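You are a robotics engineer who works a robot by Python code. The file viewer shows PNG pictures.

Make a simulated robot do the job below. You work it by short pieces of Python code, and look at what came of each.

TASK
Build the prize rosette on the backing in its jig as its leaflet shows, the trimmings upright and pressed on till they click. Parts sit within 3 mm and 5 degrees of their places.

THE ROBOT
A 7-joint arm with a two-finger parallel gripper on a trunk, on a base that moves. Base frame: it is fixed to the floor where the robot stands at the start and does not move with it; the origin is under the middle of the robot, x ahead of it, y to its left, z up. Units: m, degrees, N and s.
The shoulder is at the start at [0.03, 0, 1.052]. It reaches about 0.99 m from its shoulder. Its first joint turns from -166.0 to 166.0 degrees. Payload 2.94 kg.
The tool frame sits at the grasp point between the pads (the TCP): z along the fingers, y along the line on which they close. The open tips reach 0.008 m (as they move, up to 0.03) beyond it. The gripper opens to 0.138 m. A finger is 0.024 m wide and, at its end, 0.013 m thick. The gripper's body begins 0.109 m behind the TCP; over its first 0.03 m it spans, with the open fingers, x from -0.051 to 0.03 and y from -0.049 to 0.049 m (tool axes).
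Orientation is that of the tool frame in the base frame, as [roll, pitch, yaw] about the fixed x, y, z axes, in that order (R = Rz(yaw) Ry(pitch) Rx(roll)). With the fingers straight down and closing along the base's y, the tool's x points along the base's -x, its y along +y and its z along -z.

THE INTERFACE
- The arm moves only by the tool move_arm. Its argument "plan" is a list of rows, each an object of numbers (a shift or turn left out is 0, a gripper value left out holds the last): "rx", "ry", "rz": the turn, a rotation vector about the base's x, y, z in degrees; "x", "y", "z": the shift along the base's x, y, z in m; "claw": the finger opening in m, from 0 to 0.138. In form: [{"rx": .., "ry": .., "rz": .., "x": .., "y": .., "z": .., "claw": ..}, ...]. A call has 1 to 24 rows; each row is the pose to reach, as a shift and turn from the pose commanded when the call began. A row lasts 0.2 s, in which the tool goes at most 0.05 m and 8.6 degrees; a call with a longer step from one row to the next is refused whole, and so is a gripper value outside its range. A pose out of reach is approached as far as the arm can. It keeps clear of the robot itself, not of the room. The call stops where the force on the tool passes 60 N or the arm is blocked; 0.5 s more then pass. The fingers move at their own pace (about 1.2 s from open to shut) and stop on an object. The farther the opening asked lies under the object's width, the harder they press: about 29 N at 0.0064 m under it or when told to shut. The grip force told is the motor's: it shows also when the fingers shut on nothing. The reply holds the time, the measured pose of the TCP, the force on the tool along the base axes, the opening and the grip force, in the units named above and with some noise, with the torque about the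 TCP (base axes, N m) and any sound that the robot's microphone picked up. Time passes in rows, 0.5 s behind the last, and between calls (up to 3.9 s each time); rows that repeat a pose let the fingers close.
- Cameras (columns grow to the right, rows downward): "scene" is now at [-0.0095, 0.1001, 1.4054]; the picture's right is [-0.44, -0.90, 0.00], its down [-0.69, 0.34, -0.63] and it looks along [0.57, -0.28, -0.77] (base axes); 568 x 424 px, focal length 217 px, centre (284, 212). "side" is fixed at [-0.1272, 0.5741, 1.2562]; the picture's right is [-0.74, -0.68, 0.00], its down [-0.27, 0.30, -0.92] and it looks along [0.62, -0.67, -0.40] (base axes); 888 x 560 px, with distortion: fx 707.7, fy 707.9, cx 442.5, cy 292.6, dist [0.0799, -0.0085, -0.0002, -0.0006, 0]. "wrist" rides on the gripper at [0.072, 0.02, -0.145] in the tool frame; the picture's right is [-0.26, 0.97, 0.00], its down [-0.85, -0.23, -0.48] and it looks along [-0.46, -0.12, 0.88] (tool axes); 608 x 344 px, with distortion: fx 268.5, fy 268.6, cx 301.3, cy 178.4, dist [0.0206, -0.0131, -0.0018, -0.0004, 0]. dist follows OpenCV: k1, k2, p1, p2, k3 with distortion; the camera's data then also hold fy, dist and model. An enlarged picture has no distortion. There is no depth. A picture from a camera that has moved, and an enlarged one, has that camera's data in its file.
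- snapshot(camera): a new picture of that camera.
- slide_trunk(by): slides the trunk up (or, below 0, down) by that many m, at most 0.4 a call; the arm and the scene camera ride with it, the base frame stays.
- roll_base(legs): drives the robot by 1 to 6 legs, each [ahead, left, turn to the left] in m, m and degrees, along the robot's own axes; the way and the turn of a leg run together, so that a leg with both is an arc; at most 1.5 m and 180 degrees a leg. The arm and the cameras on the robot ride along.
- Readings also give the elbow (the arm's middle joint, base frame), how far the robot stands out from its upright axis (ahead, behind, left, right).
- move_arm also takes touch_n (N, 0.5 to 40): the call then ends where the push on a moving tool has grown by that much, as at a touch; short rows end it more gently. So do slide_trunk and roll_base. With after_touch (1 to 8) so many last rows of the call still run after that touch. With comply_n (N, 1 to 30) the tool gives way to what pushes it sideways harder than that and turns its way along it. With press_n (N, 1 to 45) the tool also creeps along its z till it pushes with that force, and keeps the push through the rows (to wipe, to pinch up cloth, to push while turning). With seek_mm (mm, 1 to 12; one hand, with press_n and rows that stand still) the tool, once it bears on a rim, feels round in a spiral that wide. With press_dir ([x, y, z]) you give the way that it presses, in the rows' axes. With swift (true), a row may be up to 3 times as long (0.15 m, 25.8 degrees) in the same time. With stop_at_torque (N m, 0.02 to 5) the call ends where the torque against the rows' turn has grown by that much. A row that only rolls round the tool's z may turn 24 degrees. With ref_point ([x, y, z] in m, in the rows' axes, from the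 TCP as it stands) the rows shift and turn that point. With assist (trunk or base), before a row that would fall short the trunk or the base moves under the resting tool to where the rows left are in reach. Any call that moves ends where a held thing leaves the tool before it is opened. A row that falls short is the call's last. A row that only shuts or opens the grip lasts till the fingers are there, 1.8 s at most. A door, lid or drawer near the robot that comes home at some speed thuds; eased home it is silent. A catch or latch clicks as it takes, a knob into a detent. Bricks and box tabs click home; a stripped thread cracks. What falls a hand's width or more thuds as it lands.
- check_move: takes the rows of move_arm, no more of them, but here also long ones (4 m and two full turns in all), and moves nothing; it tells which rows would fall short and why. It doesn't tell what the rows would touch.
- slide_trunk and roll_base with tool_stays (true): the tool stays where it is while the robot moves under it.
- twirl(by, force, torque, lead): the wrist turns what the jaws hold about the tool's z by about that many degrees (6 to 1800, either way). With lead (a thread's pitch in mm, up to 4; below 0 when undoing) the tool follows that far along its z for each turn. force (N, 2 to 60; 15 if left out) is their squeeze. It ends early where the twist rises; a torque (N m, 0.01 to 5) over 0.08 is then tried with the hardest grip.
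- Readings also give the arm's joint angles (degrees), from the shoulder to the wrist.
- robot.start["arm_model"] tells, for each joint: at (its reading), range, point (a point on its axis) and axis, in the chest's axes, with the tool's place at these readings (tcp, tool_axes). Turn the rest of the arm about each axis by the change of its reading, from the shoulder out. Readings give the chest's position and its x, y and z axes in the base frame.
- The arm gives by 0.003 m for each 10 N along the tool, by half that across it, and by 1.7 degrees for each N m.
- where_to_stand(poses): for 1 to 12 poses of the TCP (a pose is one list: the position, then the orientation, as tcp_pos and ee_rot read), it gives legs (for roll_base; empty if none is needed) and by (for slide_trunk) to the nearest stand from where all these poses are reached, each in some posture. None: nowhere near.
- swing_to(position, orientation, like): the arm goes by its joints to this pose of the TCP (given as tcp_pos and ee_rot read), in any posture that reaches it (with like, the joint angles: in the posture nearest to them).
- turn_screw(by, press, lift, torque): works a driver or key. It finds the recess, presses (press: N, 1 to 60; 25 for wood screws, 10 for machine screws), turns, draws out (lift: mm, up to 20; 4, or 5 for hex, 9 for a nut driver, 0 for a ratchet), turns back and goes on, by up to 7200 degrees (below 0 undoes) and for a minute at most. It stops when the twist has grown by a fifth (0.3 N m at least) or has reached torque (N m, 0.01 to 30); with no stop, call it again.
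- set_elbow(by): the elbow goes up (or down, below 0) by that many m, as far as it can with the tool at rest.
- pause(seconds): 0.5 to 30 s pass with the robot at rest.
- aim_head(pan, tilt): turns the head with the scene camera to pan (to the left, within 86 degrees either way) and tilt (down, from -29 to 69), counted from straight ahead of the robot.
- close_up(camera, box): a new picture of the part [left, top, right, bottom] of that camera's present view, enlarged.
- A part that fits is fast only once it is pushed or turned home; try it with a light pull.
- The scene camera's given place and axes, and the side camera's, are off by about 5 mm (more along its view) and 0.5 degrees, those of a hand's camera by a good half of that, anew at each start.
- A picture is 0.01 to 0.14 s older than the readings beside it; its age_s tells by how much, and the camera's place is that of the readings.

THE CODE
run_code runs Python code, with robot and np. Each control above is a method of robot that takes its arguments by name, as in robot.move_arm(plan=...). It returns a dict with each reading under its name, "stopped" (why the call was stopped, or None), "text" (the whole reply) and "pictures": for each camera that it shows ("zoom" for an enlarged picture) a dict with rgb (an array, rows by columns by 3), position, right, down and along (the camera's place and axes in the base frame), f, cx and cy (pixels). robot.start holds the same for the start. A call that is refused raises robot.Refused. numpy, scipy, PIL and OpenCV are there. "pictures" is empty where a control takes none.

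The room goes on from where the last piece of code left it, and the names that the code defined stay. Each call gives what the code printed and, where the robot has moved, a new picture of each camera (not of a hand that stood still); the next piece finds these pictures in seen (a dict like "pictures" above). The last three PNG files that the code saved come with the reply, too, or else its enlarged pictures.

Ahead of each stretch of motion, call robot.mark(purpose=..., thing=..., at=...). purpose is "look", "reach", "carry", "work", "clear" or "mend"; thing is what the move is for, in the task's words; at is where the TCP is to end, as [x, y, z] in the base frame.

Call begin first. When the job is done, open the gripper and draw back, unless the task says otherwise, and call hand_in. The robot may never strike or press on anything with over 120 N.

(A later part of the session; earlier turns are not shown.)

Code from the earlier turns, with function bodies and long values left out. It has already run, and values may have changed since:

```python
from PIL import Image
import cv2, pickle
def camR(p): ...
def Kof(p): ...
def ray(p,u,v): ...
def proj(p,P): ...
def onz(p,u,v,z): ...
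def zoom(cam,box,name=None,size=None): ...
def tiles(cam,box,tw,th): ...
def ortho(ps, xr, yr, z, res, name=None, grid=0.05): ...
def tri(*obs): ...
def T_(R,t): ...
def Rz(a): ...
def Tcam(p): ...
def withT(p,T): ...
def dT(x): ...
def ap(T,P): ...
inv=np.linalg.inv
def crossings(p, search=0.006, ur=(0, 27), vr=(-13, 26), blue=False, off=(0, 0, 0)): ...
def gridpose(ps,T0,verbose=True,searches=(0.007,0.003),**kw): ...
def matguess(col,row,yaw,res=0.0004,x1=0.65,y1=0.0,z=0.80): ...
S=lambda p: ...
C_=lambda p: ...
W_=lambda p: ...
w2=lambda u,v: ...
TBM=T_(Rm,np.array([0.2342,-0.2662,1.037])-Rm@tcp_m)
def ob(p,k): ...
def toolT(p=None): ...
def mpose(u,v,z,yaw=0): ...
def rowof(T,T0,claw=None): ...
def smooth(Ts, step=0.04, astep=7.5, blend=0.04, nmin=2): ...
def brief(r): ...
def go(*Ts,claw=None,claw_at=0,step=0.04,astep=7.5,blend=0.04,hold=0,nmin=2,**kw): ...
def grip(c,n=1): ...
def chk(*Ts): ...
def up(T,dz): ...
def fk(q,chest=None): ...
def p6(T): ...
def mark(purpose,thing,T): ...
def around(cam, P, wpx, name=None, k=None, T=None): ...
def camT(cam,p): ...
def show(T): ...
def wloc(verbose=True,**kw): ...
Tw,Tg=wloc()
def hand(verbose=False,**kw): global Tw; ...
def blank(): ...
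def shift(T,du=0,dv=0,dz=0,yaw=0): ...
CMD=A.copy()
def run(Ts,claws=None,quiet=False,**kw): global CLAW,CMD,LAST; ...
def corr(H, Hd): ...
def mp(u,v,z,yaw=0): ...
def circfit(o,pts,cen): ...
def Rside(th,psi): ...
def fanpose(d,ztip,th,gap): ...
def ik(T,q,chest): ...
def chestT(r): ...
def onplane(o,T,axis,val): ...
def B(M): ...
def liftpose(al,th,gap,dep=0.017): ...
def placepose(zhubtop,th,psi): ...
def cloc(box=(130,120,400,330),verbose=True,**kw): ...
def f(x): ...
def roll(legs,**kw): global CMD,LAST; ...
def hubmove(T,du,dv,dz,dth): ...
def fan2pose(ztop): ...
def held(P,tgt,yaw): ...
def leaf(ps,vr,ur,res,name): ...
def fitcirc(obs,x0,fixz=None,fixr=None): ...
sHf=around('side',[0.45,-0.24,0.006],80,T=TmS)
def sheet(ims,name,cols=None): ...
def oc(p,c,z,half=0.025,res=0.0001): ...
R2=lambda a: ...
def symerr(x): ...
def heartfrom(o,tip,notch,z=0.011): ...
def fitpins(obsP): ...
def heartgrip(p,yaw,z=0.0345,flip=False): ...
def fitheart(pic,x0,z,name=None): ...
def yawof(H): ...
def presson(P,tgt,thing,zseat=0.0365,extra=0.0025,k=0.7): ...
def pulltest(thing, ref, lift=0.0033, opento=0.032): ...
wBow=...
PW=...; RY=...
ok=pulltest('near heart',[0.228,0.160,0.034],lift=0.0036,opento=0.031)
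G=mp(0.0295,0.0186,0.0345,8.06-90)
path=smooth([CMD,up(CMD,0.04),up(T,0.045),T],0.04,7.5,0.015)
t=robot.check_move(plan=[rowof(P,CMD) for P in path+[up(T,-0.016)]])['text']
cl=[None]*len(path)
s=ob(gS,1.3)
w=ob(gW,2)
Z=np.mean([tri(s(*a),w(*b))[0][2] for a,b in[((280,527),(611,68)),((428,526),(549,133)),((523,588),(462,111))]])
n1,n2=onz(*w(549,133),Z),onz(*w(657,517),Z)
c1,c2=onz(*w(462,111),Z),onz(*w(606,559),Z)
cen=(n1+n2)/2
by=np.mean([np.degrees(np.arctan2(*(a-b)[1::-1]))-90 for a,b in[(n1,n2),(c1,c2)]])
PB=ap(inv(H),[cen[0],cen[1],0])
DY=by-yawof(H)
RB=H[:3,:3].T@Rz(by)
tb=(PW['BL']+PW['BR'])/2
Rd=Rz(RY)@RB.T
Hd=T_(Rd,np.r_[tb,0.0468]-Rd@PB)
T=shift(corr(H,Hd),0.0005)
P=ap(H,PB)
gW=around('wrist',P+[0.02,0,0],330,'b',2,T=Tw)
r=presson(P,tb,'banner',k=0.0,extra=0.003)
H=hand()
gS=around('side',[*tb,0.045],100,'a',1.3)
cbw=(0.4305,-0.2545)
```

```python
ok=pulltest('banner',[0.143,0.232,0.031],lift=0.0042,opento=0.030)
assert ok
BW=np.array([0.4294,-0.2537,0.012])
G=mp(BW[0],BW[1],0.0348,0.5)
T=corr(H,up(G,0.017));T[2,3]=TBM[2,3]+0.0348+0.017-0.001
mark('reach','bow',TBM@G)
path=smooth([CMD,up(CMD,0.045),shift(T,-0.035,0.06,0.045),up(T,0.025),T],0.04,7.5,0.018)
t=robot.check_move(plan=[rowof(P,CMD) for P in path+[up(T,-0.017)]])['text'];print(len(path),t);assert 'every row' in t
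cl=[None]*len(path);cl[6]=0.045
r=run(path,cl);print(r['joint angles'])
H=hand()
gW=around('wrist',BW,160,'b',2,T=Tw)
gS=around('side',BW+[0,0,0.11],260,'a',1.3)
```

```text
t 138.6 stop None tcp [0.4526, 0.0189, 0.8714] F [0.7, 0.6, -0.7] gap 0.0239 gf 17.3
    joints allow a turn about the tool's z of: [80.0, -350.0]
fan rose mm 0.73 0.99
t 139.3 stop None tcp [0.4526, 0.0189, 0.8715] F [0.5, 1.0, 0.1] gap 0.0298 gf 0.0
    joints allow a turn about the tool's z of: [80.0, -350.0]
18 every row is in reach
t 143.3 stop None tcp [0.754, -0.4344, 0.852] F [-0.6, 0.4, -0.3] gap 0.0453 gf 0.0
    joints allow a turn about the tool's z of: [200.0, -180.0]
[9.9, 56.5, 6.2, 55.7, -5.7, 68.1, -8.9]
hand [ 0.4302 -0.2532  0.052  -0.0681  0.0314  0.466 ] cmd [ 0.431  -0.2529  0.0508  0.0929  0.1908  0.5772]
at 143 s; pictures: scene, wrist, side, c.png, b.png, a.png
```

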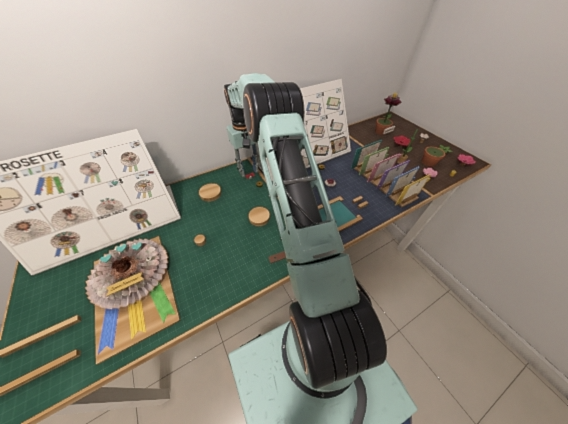

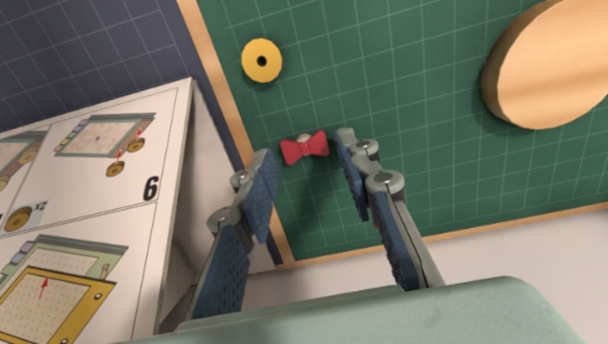

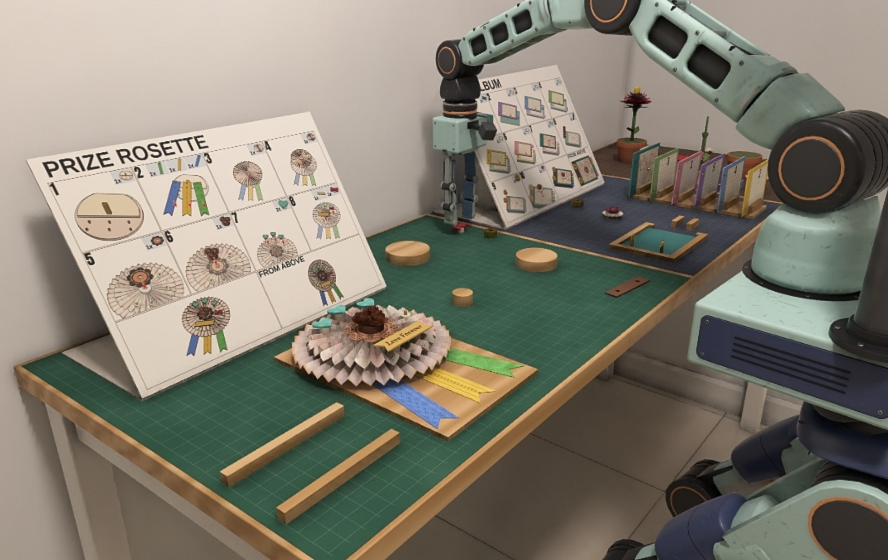

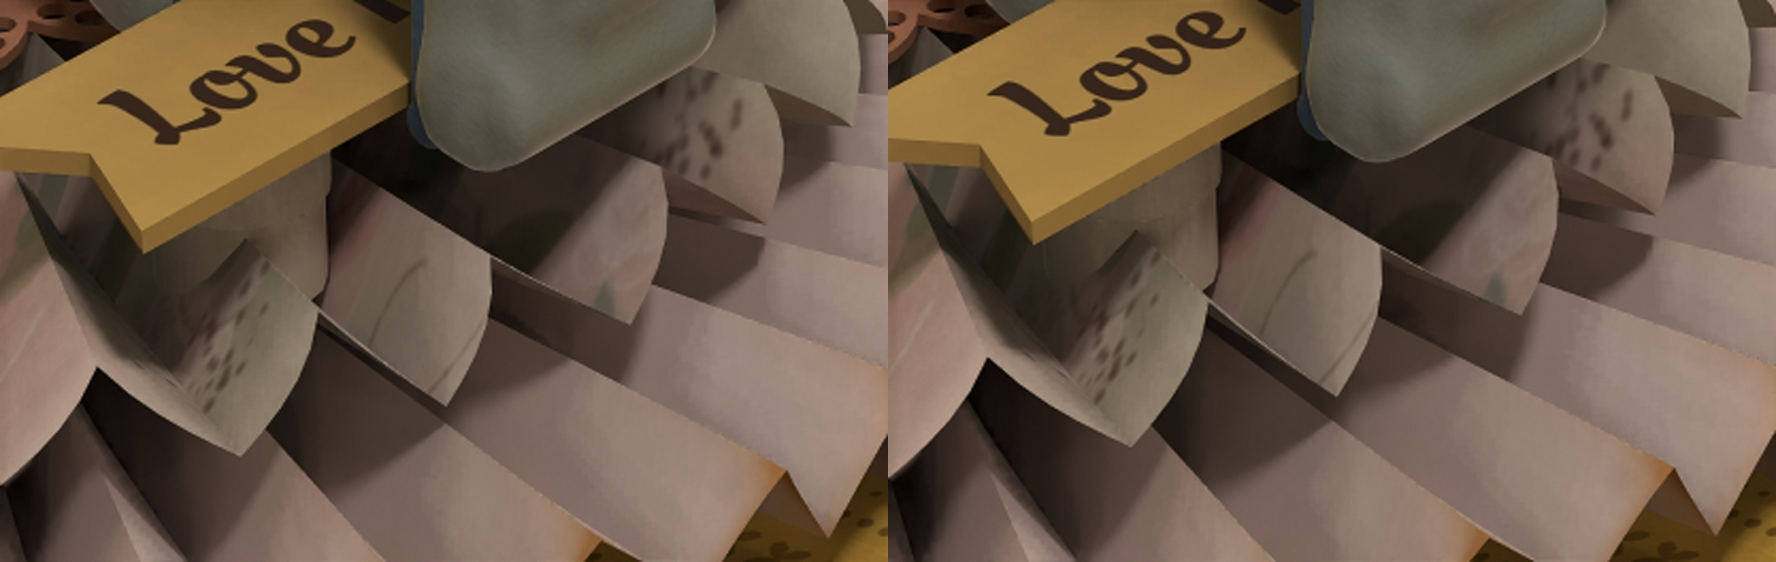

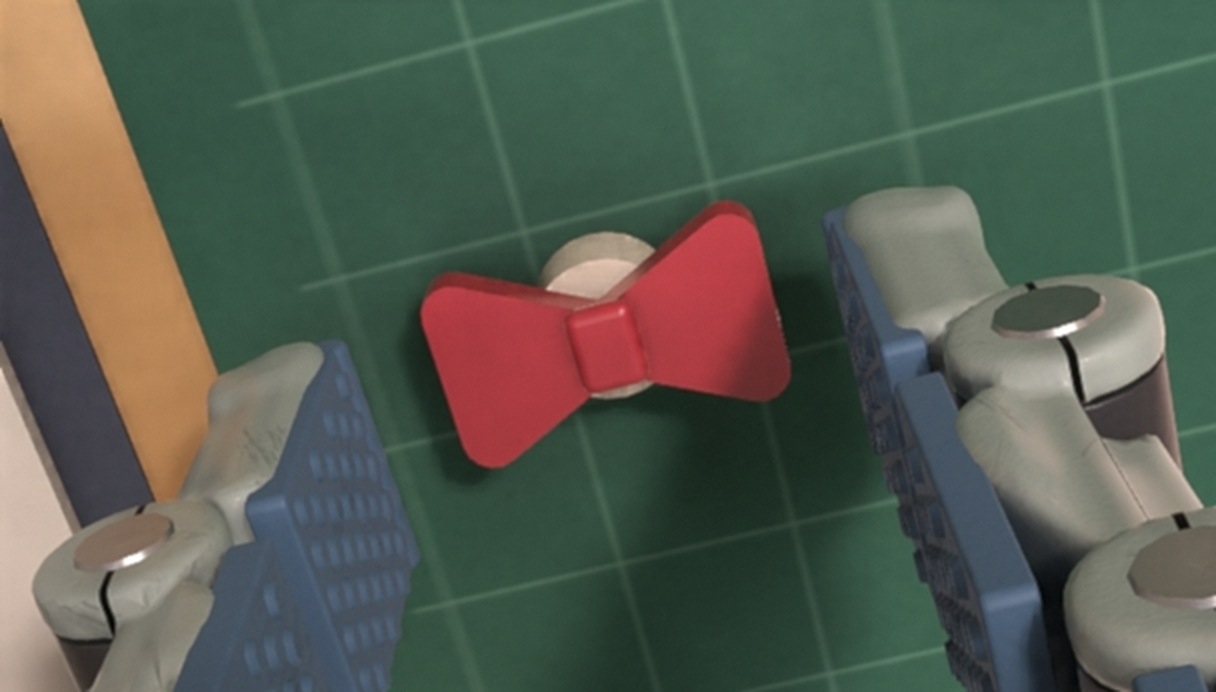

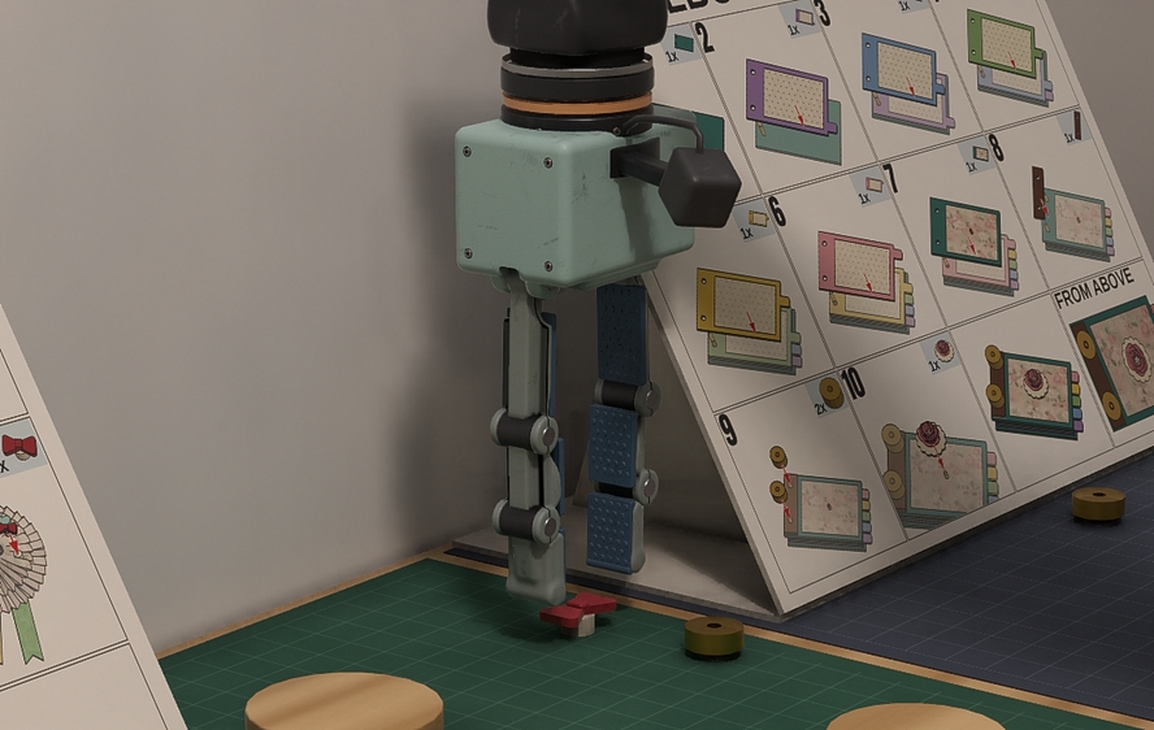

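```python
print('album edge',tri(ob(gS,1.3)(783,613),(withT(seen['wrist'],Tw),191,77)))
def fitbow(pic,c,z):
    im=oc(pic,c,z).astype(float);m=((im[...,0]>1.6*im[...,1])&(im[...,0]>1.5*im[...,2])&(im[...,2]>0.9*im[...,1])).astype(np.uint8)
    ct=max(cv2.findContours(m,cv2.RETR_EXTERNAL,cv2.CHAIN_APPROX_NONE)[0],key=len);(x,y),(a,b),an=cv2.minAreaRect(ct)
    return np.array([c[0]+0.025-y*1e-4,c[1]+0.025-x*1e-4]),-((an+45)%90-45),(a/10,b/10)
b0=fitbow(gW,BW,0.012);print(b0)
r=go(corr(H,G),step=0.01)
r=grip(0.029,1)
assert 0.031<r['finger_gap']<0.037
H=hand()
gW=around('wrist',BW,160,None,T=Tw);b1=fitbow(gW,BW,0.012);print(b1)
cb_=np.array([BW[0]+b1[0][0]-b0[0][0],ap(H,[0,0,0.0348])[1]])
PB=ap(inv(H),[*cb_,0]);print(PB)
T=shift(corr(H,held(PB,[*PW['BOW'],0.047],RY)),0.001)
mark('carry','bow',up(T,-0.01))
r=go(shift(CMD,-0.006,0.012,0.055),shift(T,0,-0.003,0.028),T,step=0.04,blend=0.02)
H=hand()
P=ap(H,PB);print(P,PW['BOW'])
gW=around('wrist',P+[0.01,0.02,0],300,'b',2,T=Tw)
gS=around('side',P,80,'a',1.3)
Image.fromarray(oc(around('wrist',P,130,T=Tw),P,P[2]+0.012,0.025,0.00005)).save('c.png')
print({k:(proj(gW,np.r_[v,0.0365])*2).round(0) for k,v in PW.items()})
```

```text
album edge (array([ 0.3615, -0.3164,  0.0058]), [0.3, 0.3])
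(array([ 0.4289, -0.2536]), 0.6116714477539062, (21.203062438964842, 34.375979614257815))
t 144.4 stop None tcp [0.7528, -0.4349, 0.8349] F [-0.3, 0.3, 0.7] gap 0.0453 gf 0.0
    joints allow a turn about the tool's z of: [200.0, -180.0]
t 145.5 stop None tcp [0.7527, -0.4349, 0.8349] F [-0.2, -1.1, -0.4] gap 0.034 gf 16.4
    mean force: [0.3, 0.08, 0.12]
    joints allow a turn about the tool's z of: [200.0, -180.0]
hand [ 0.4284 -0.254   0.0351 -0.0992 -0.0111  0.4559] cmd [ 0.4301 -0.2534  0.0336  0.161   0.1594  0.6113]
(array([ 0.4289, -0.2544]), 1.3219757080078125, (21.696530151367188, 34.074774169921874))
[-0.0011 -0.      0.0351]
t 149.3 stop None tcp [0.5088, -0.0399, 0.8828] F [-0.8, 0.7, -0.7] gap 0.034 gf 17.0
    joints allow a turn about the tool's z of: [180.0, -250.0]
hand [ 0.2125  0.1569  0.0833  0.3912  0.0728 -0.1524] cmd [0.2134 0.1576 0.0806 0.261  0.1691 0.0768]
[0.2135 0.1571 0.0483] [0.2118 0.157 ]
{'HL': array([1038.,  391.]), 'HM': array([845., 499.]), 'HR': array([644., 482.]), 'BOW': array([486., 290.]), 'BR': array([644., -59.]), 'BL': array([ 889., -132.])}
at 149 s; pictures: scene, wrist, side, b.png, a.png, c.png
```

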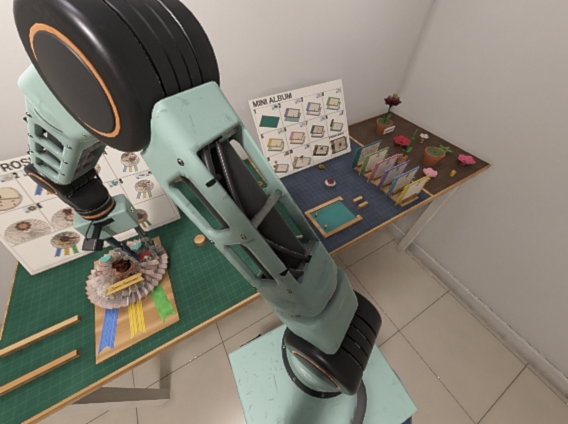

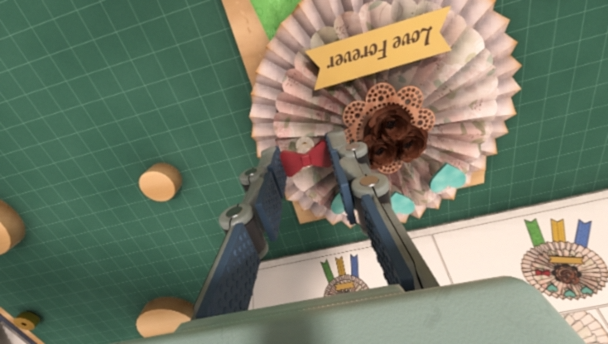

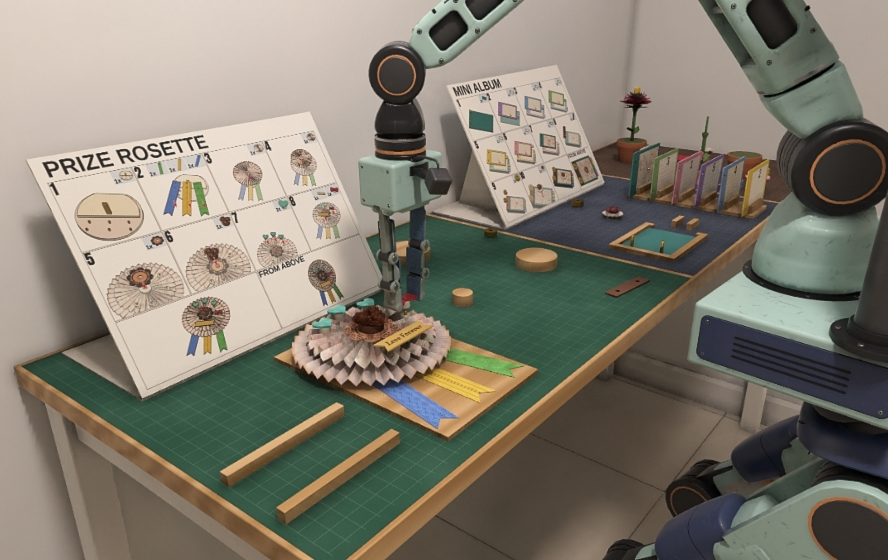

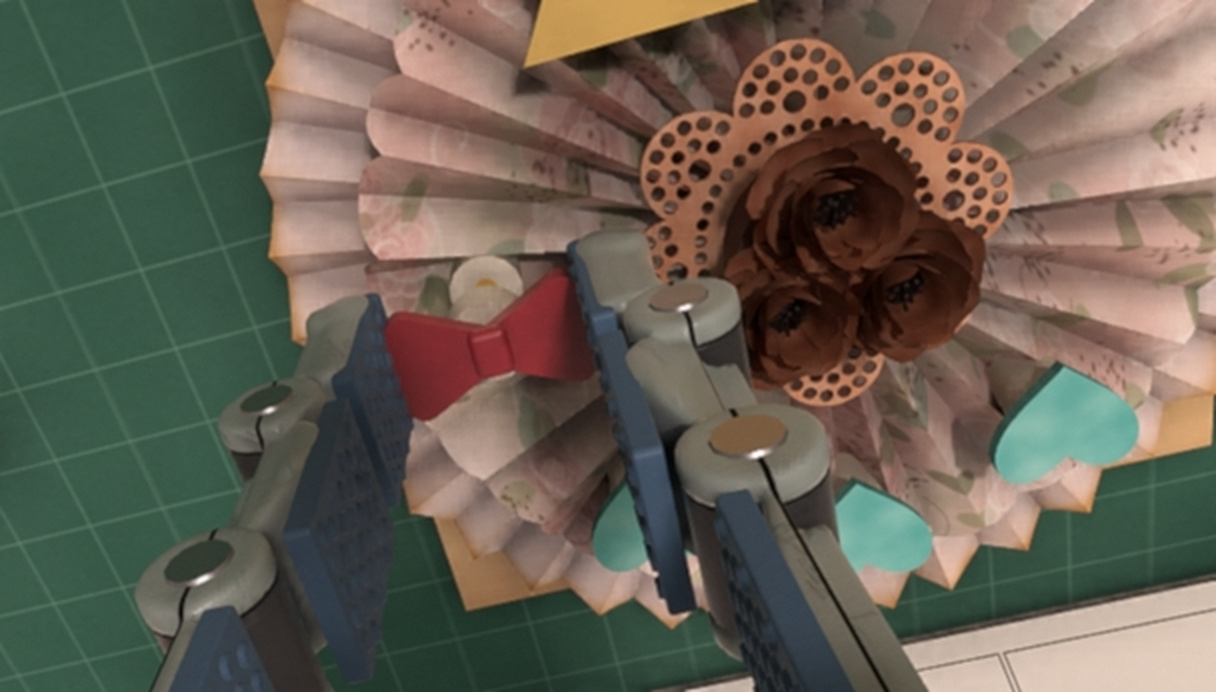

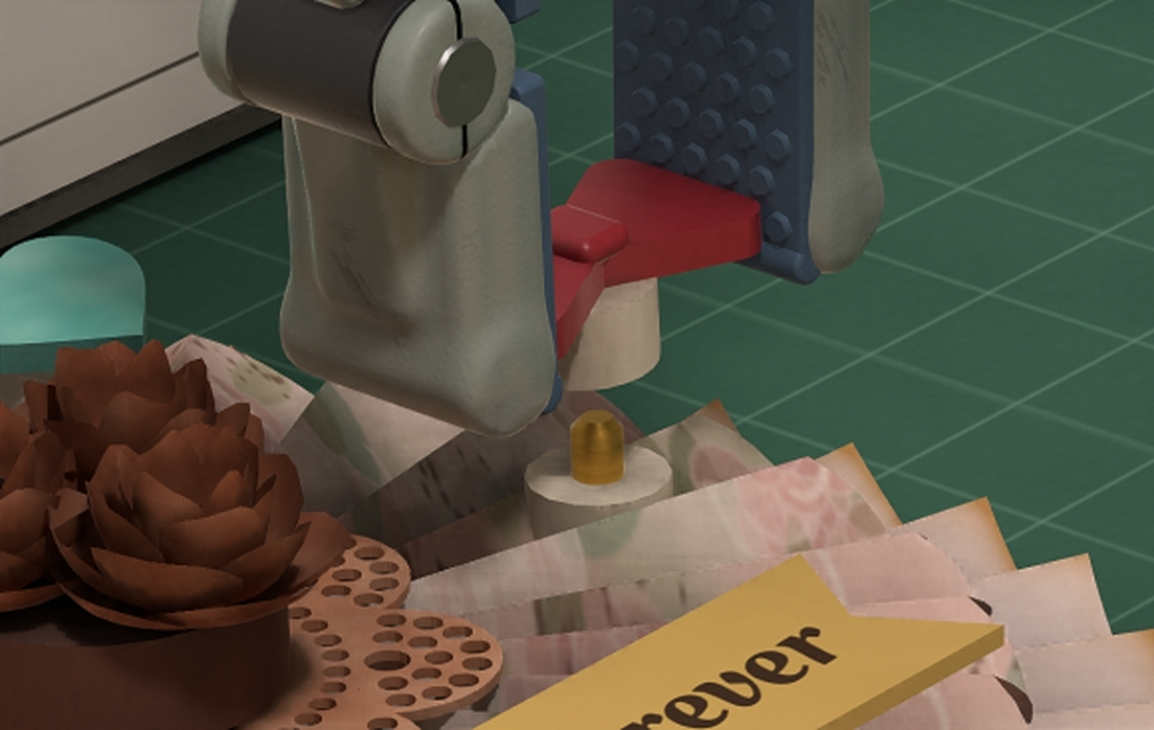

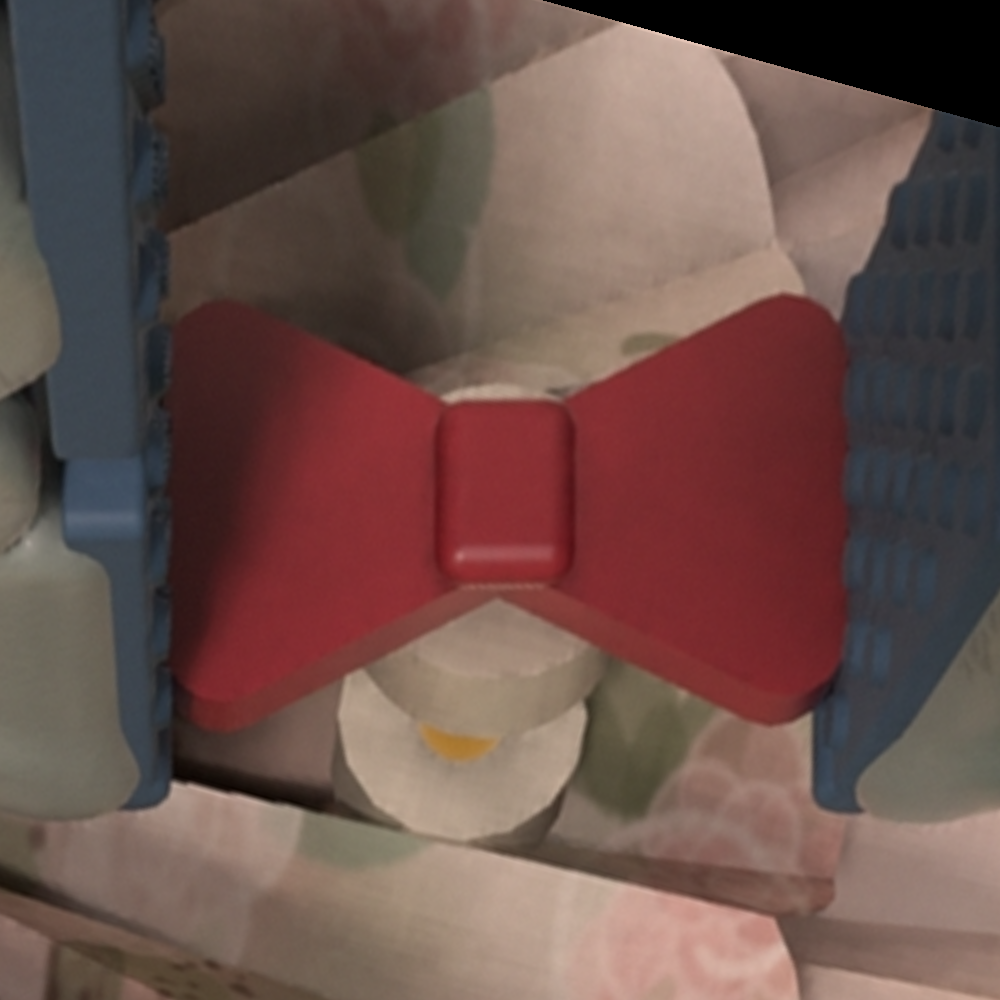

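```python
pb=(onz(*ob(gS,1.3)(598,474),0.0366)+onz(*ob(gW,2)(487,289),0.0366))/2;print(pb)
r=presson(P+[0.00015,-0.00015,0],pb[:2],'bow',k=0.85)
H=hand();print(ap(H,PB))
gS=around('side',[*pb[:2],0.045],80,'a',1.3)
```

```text
[0.2118 0.1568 0.0366]
t 150.9 stop None tcp [0.5069, -0.04, 0.8707] F [-0.2, -2.5, 7.8] gap 0.034 gf 17.2
    joints allow a turn about the tool's z of: [180.0, -250.0]
    heard: snap
hand [ 0.2108  0.157   0.0716  0.3225 -0.2966 -0.1263] cmd [0.2118 0.1575 0.0663 0.261  0.1691 0.0768]
[0.212  0.1572 0.0365]
at 151 s; pictures: scene, wrist, side, a.png
```

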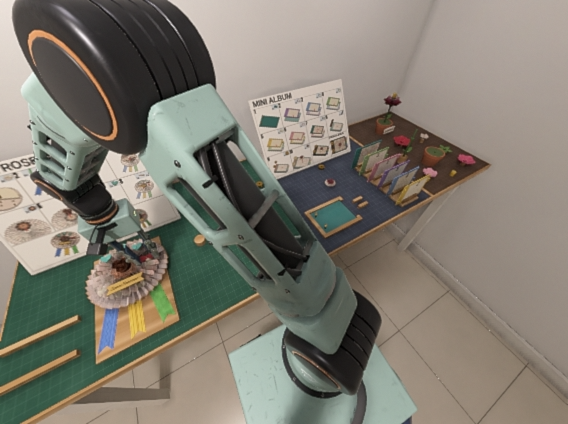

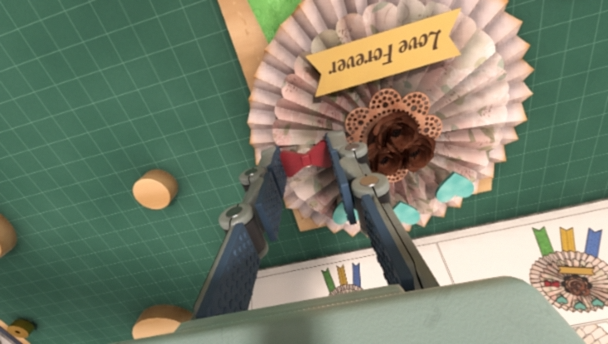

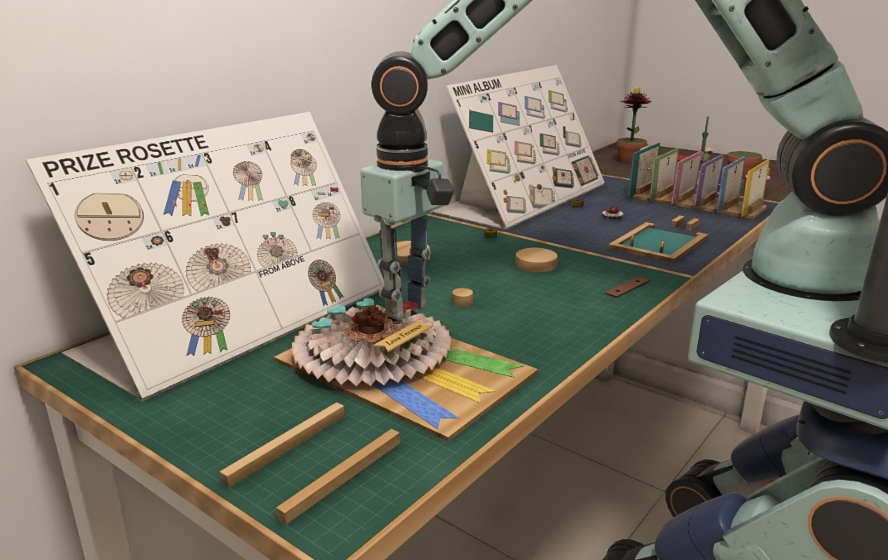

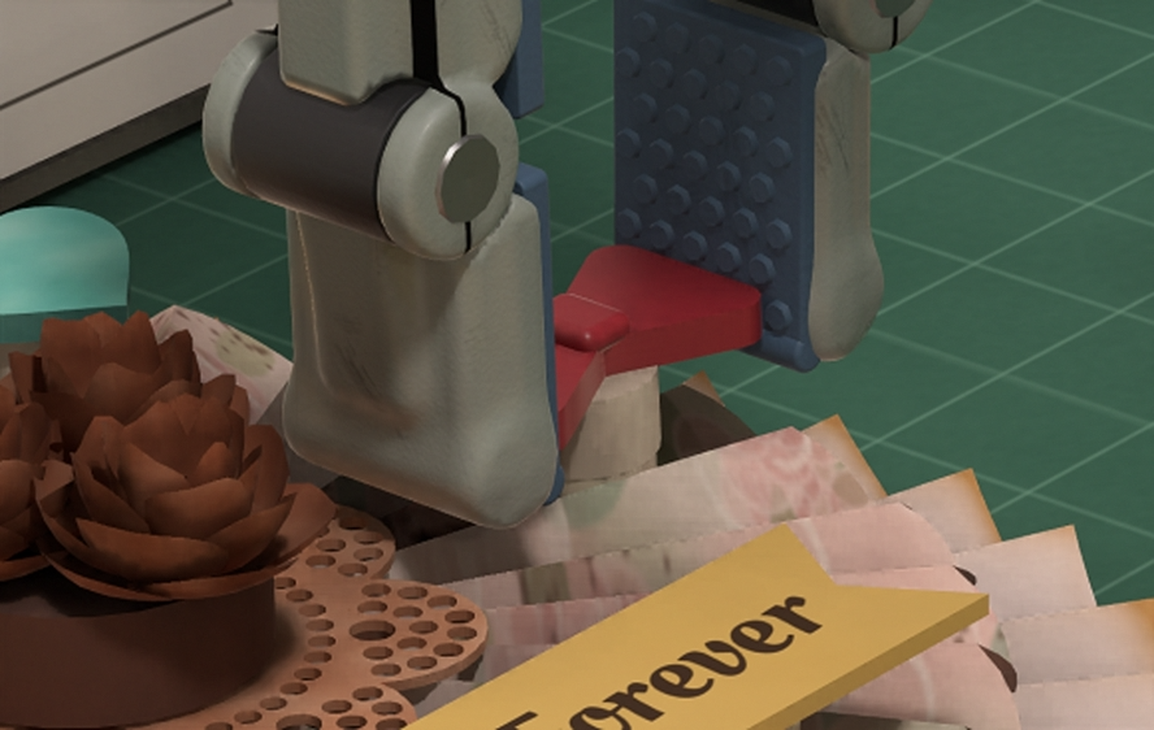

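```python
ok=pulltest('bow',[0.19,0.158,0.034],lift=0.004,opento=0.040)
assert ok
T=mpose(0.165,0.19,0.21,0)
mark('clear','finished rosette',T)
r=go(up(CMD,0.06),T,claw=0.138,claw_at=0.6,step=0.035,blend=0.015)
H=hand()
WTf=[withT(p,Tw) for p in tiles('wrist',[200,0,480,300],152,86)]
_=ortho(WTf,(0.10,0.335),(0.10,0.335),0.0475,0.00022,'a',0.05)
_=ortho(WTf,(0.0,0.335),(0.09,0.345),0.0072,0.0003,'b',0.05)
gS=around('side',[0.16,0.218,0.02],290,'c',1.5)
for k in('HL','HM','HR'):print(k,fitheart(around('wrist',[*PW[k],0.0475],90,T=Tw),[*PW[k],0],0.0475),PW[k])
print(fitbow(around('wrist',[*PW['BOW'],0.0485],90,T=Tw),PW['BOW'],0.0485))
```

```text
t 151.6 stop None tcp [0.507, -0.0399, 0.8711] F [-0.2, 0.7, 0.3] gap 0.034 gf 16.6
    joints allow a turn about the tool's z of: [180.0, -250.0]
fan rose mm 0.39 1.0
t 152.3 stop None tcp [0.5069, -0.0398, 0.8702] F [0.0, 0.7, 0.1] gap 0.0403 gf 0.1
    joints allow a turn about the tool's z of: [180.0, -250.0]
t 154.2 stop None tcp [0.4587, -0.0116, 1.0125] F [0.3, 0.2, 0.0] gap 0.1381 gf 0.1
    joints allow a turn about the tool's z of: [140.0, -260.0]
hand [ 0.1633  0.1891  0.2122 -0.3376 -0.545  -0.1529] cmd [ 0.165  0.19   0.21   0.     0.    -0.   ]
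HL (array([0.2627, 0.2581, 0.0475]), np.float64(0.5337750527399472)) [0.2623 0.2581]
HM (array([0.2781, 0.2179, 0.0475]), np.float64(0.06178891002821792)) [0.2776 0.2179]
HR (array([0.2627, 0.1777, 0.0475]), np.float64(0.2547376826370986)) [0.2622 0.1779]
(array([0.2116, 0.1569]), -0.0, (21.6, 34.6))
at 154 s; pictures: scene, wrist, side, a.png, b.png, c.png
```

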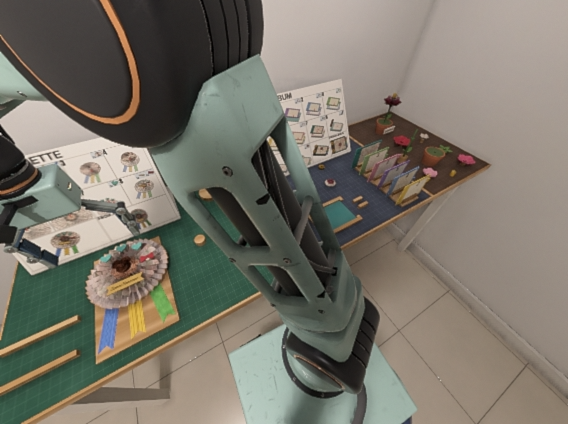

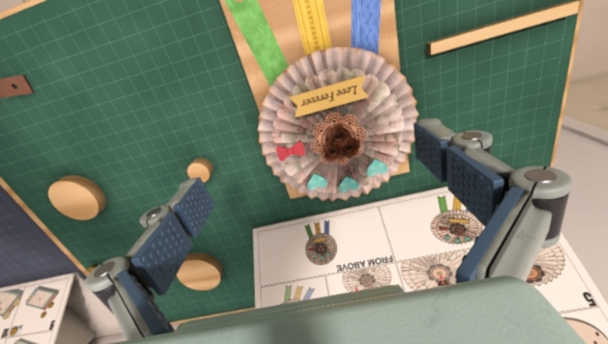

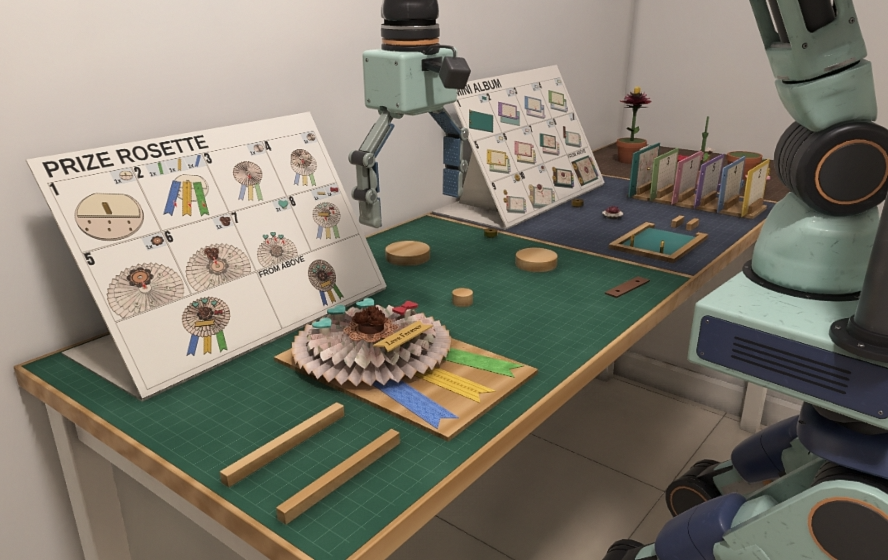

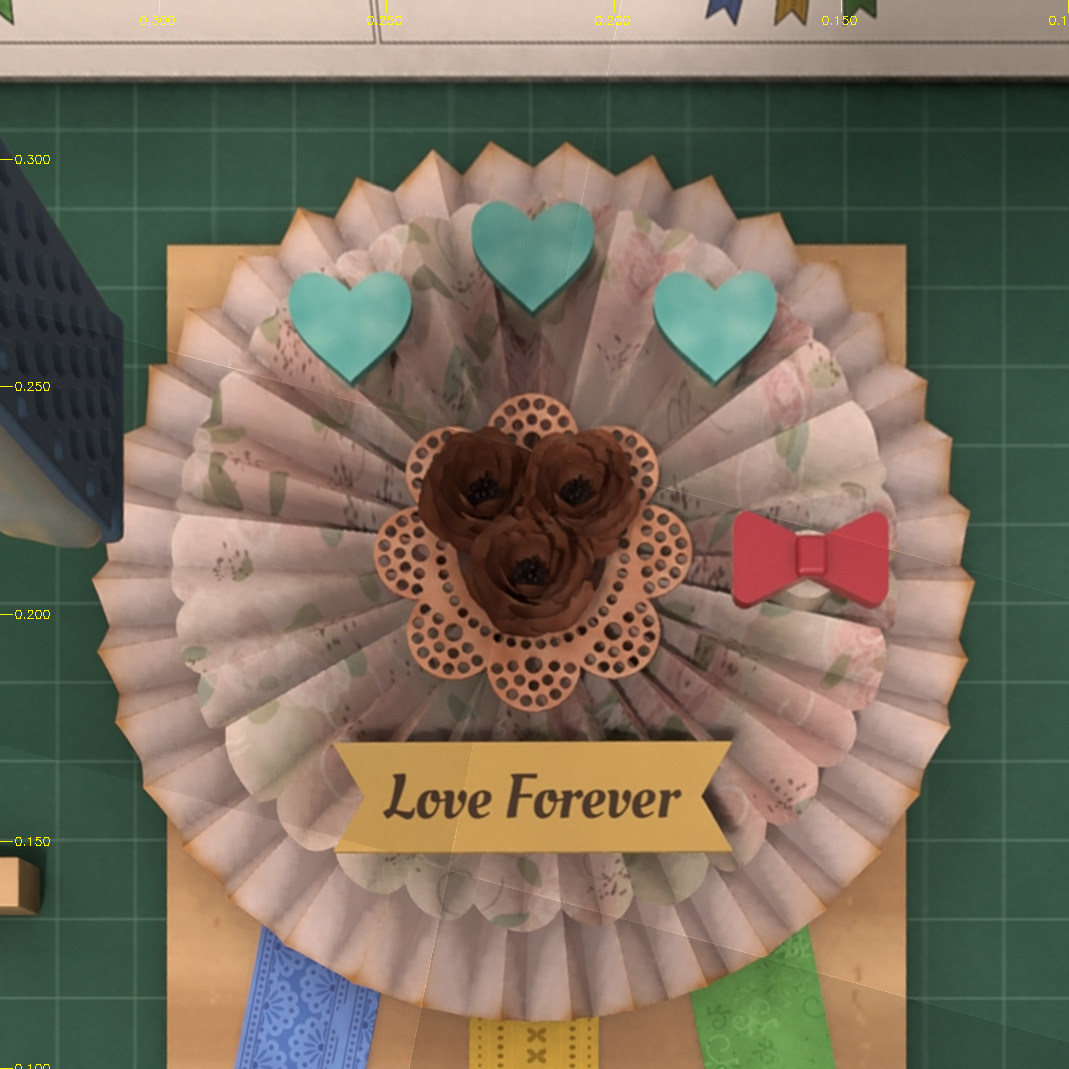

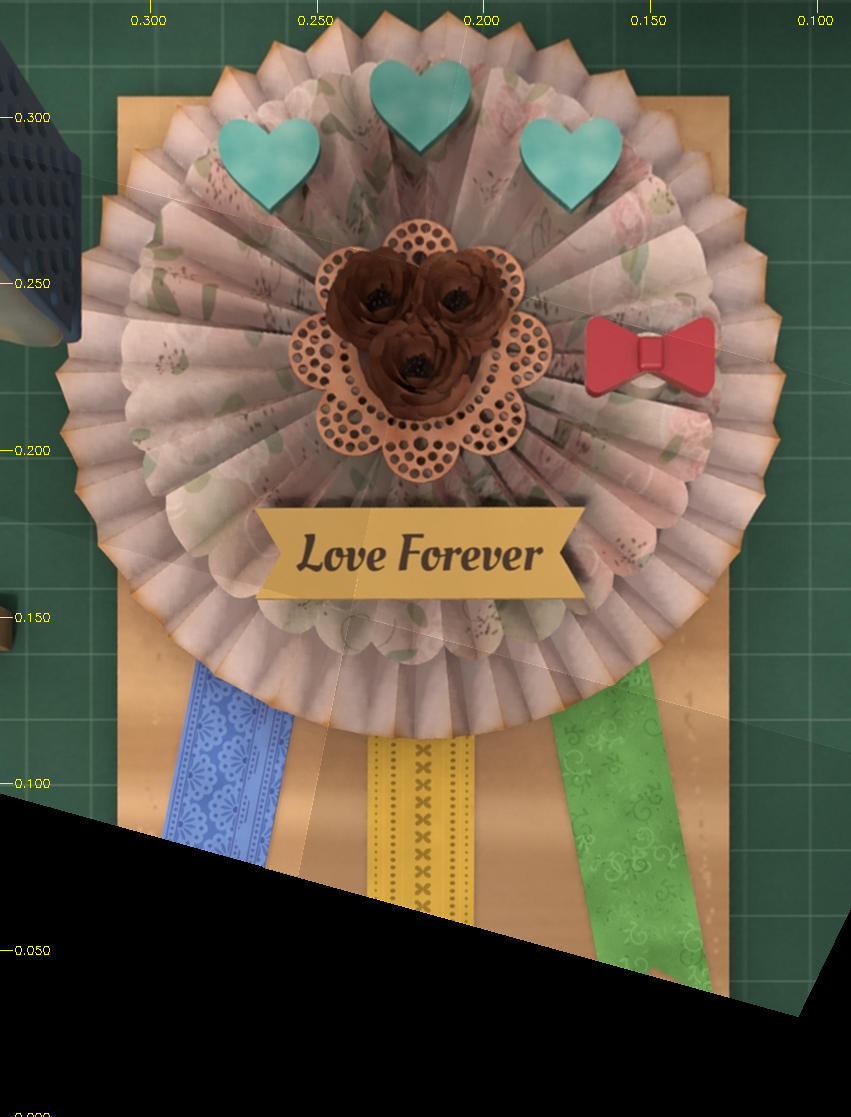

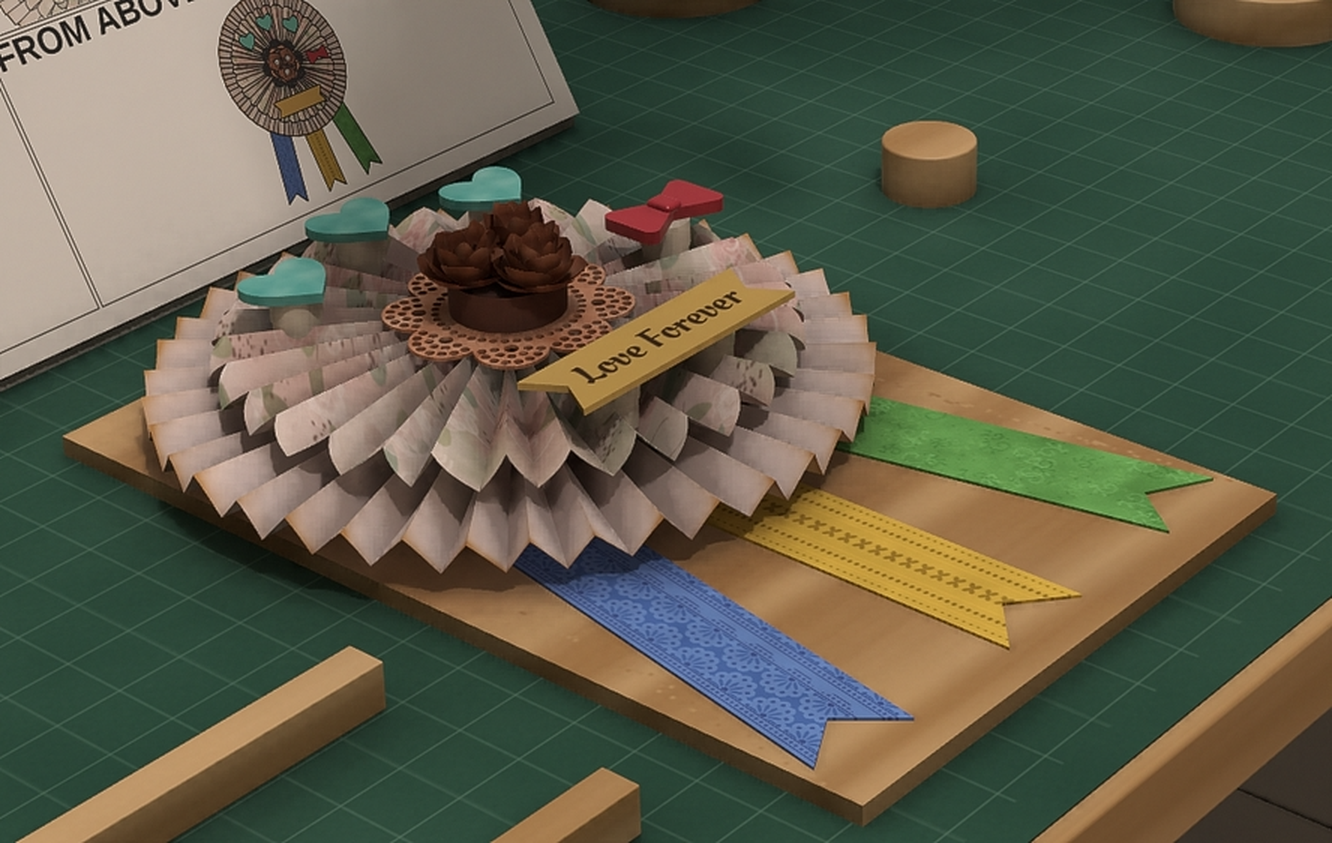

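```python
from PIL import Image
for c in ["scene","side","wrist"]:
    r = robot.snapshot(camera=c)
    p = r["pictures"][c]
    Image.fromarray(p["rgb"]).save(f"final_{c}.png")
print(r["text"][:900])
```

```text
taken
at 154 s; pictures: final_scene.png, final_side.png, final_wrist.png
```

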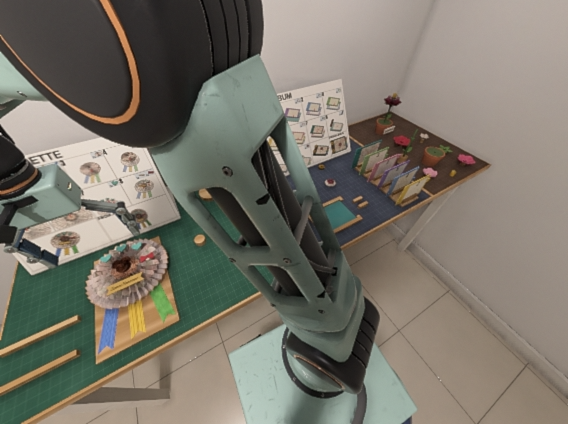

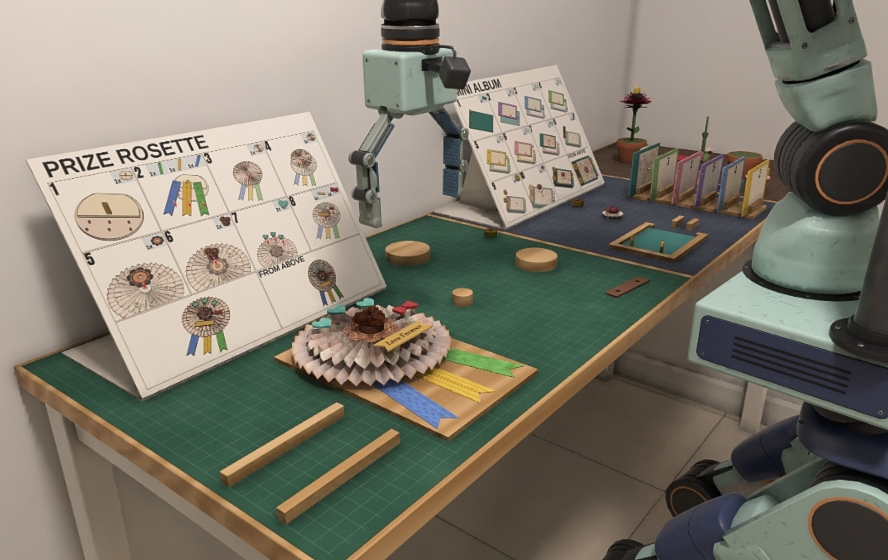

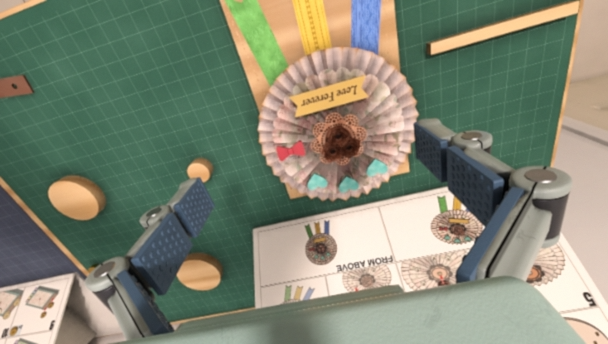

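Request:
hand_in()

```text
Handed in.
```

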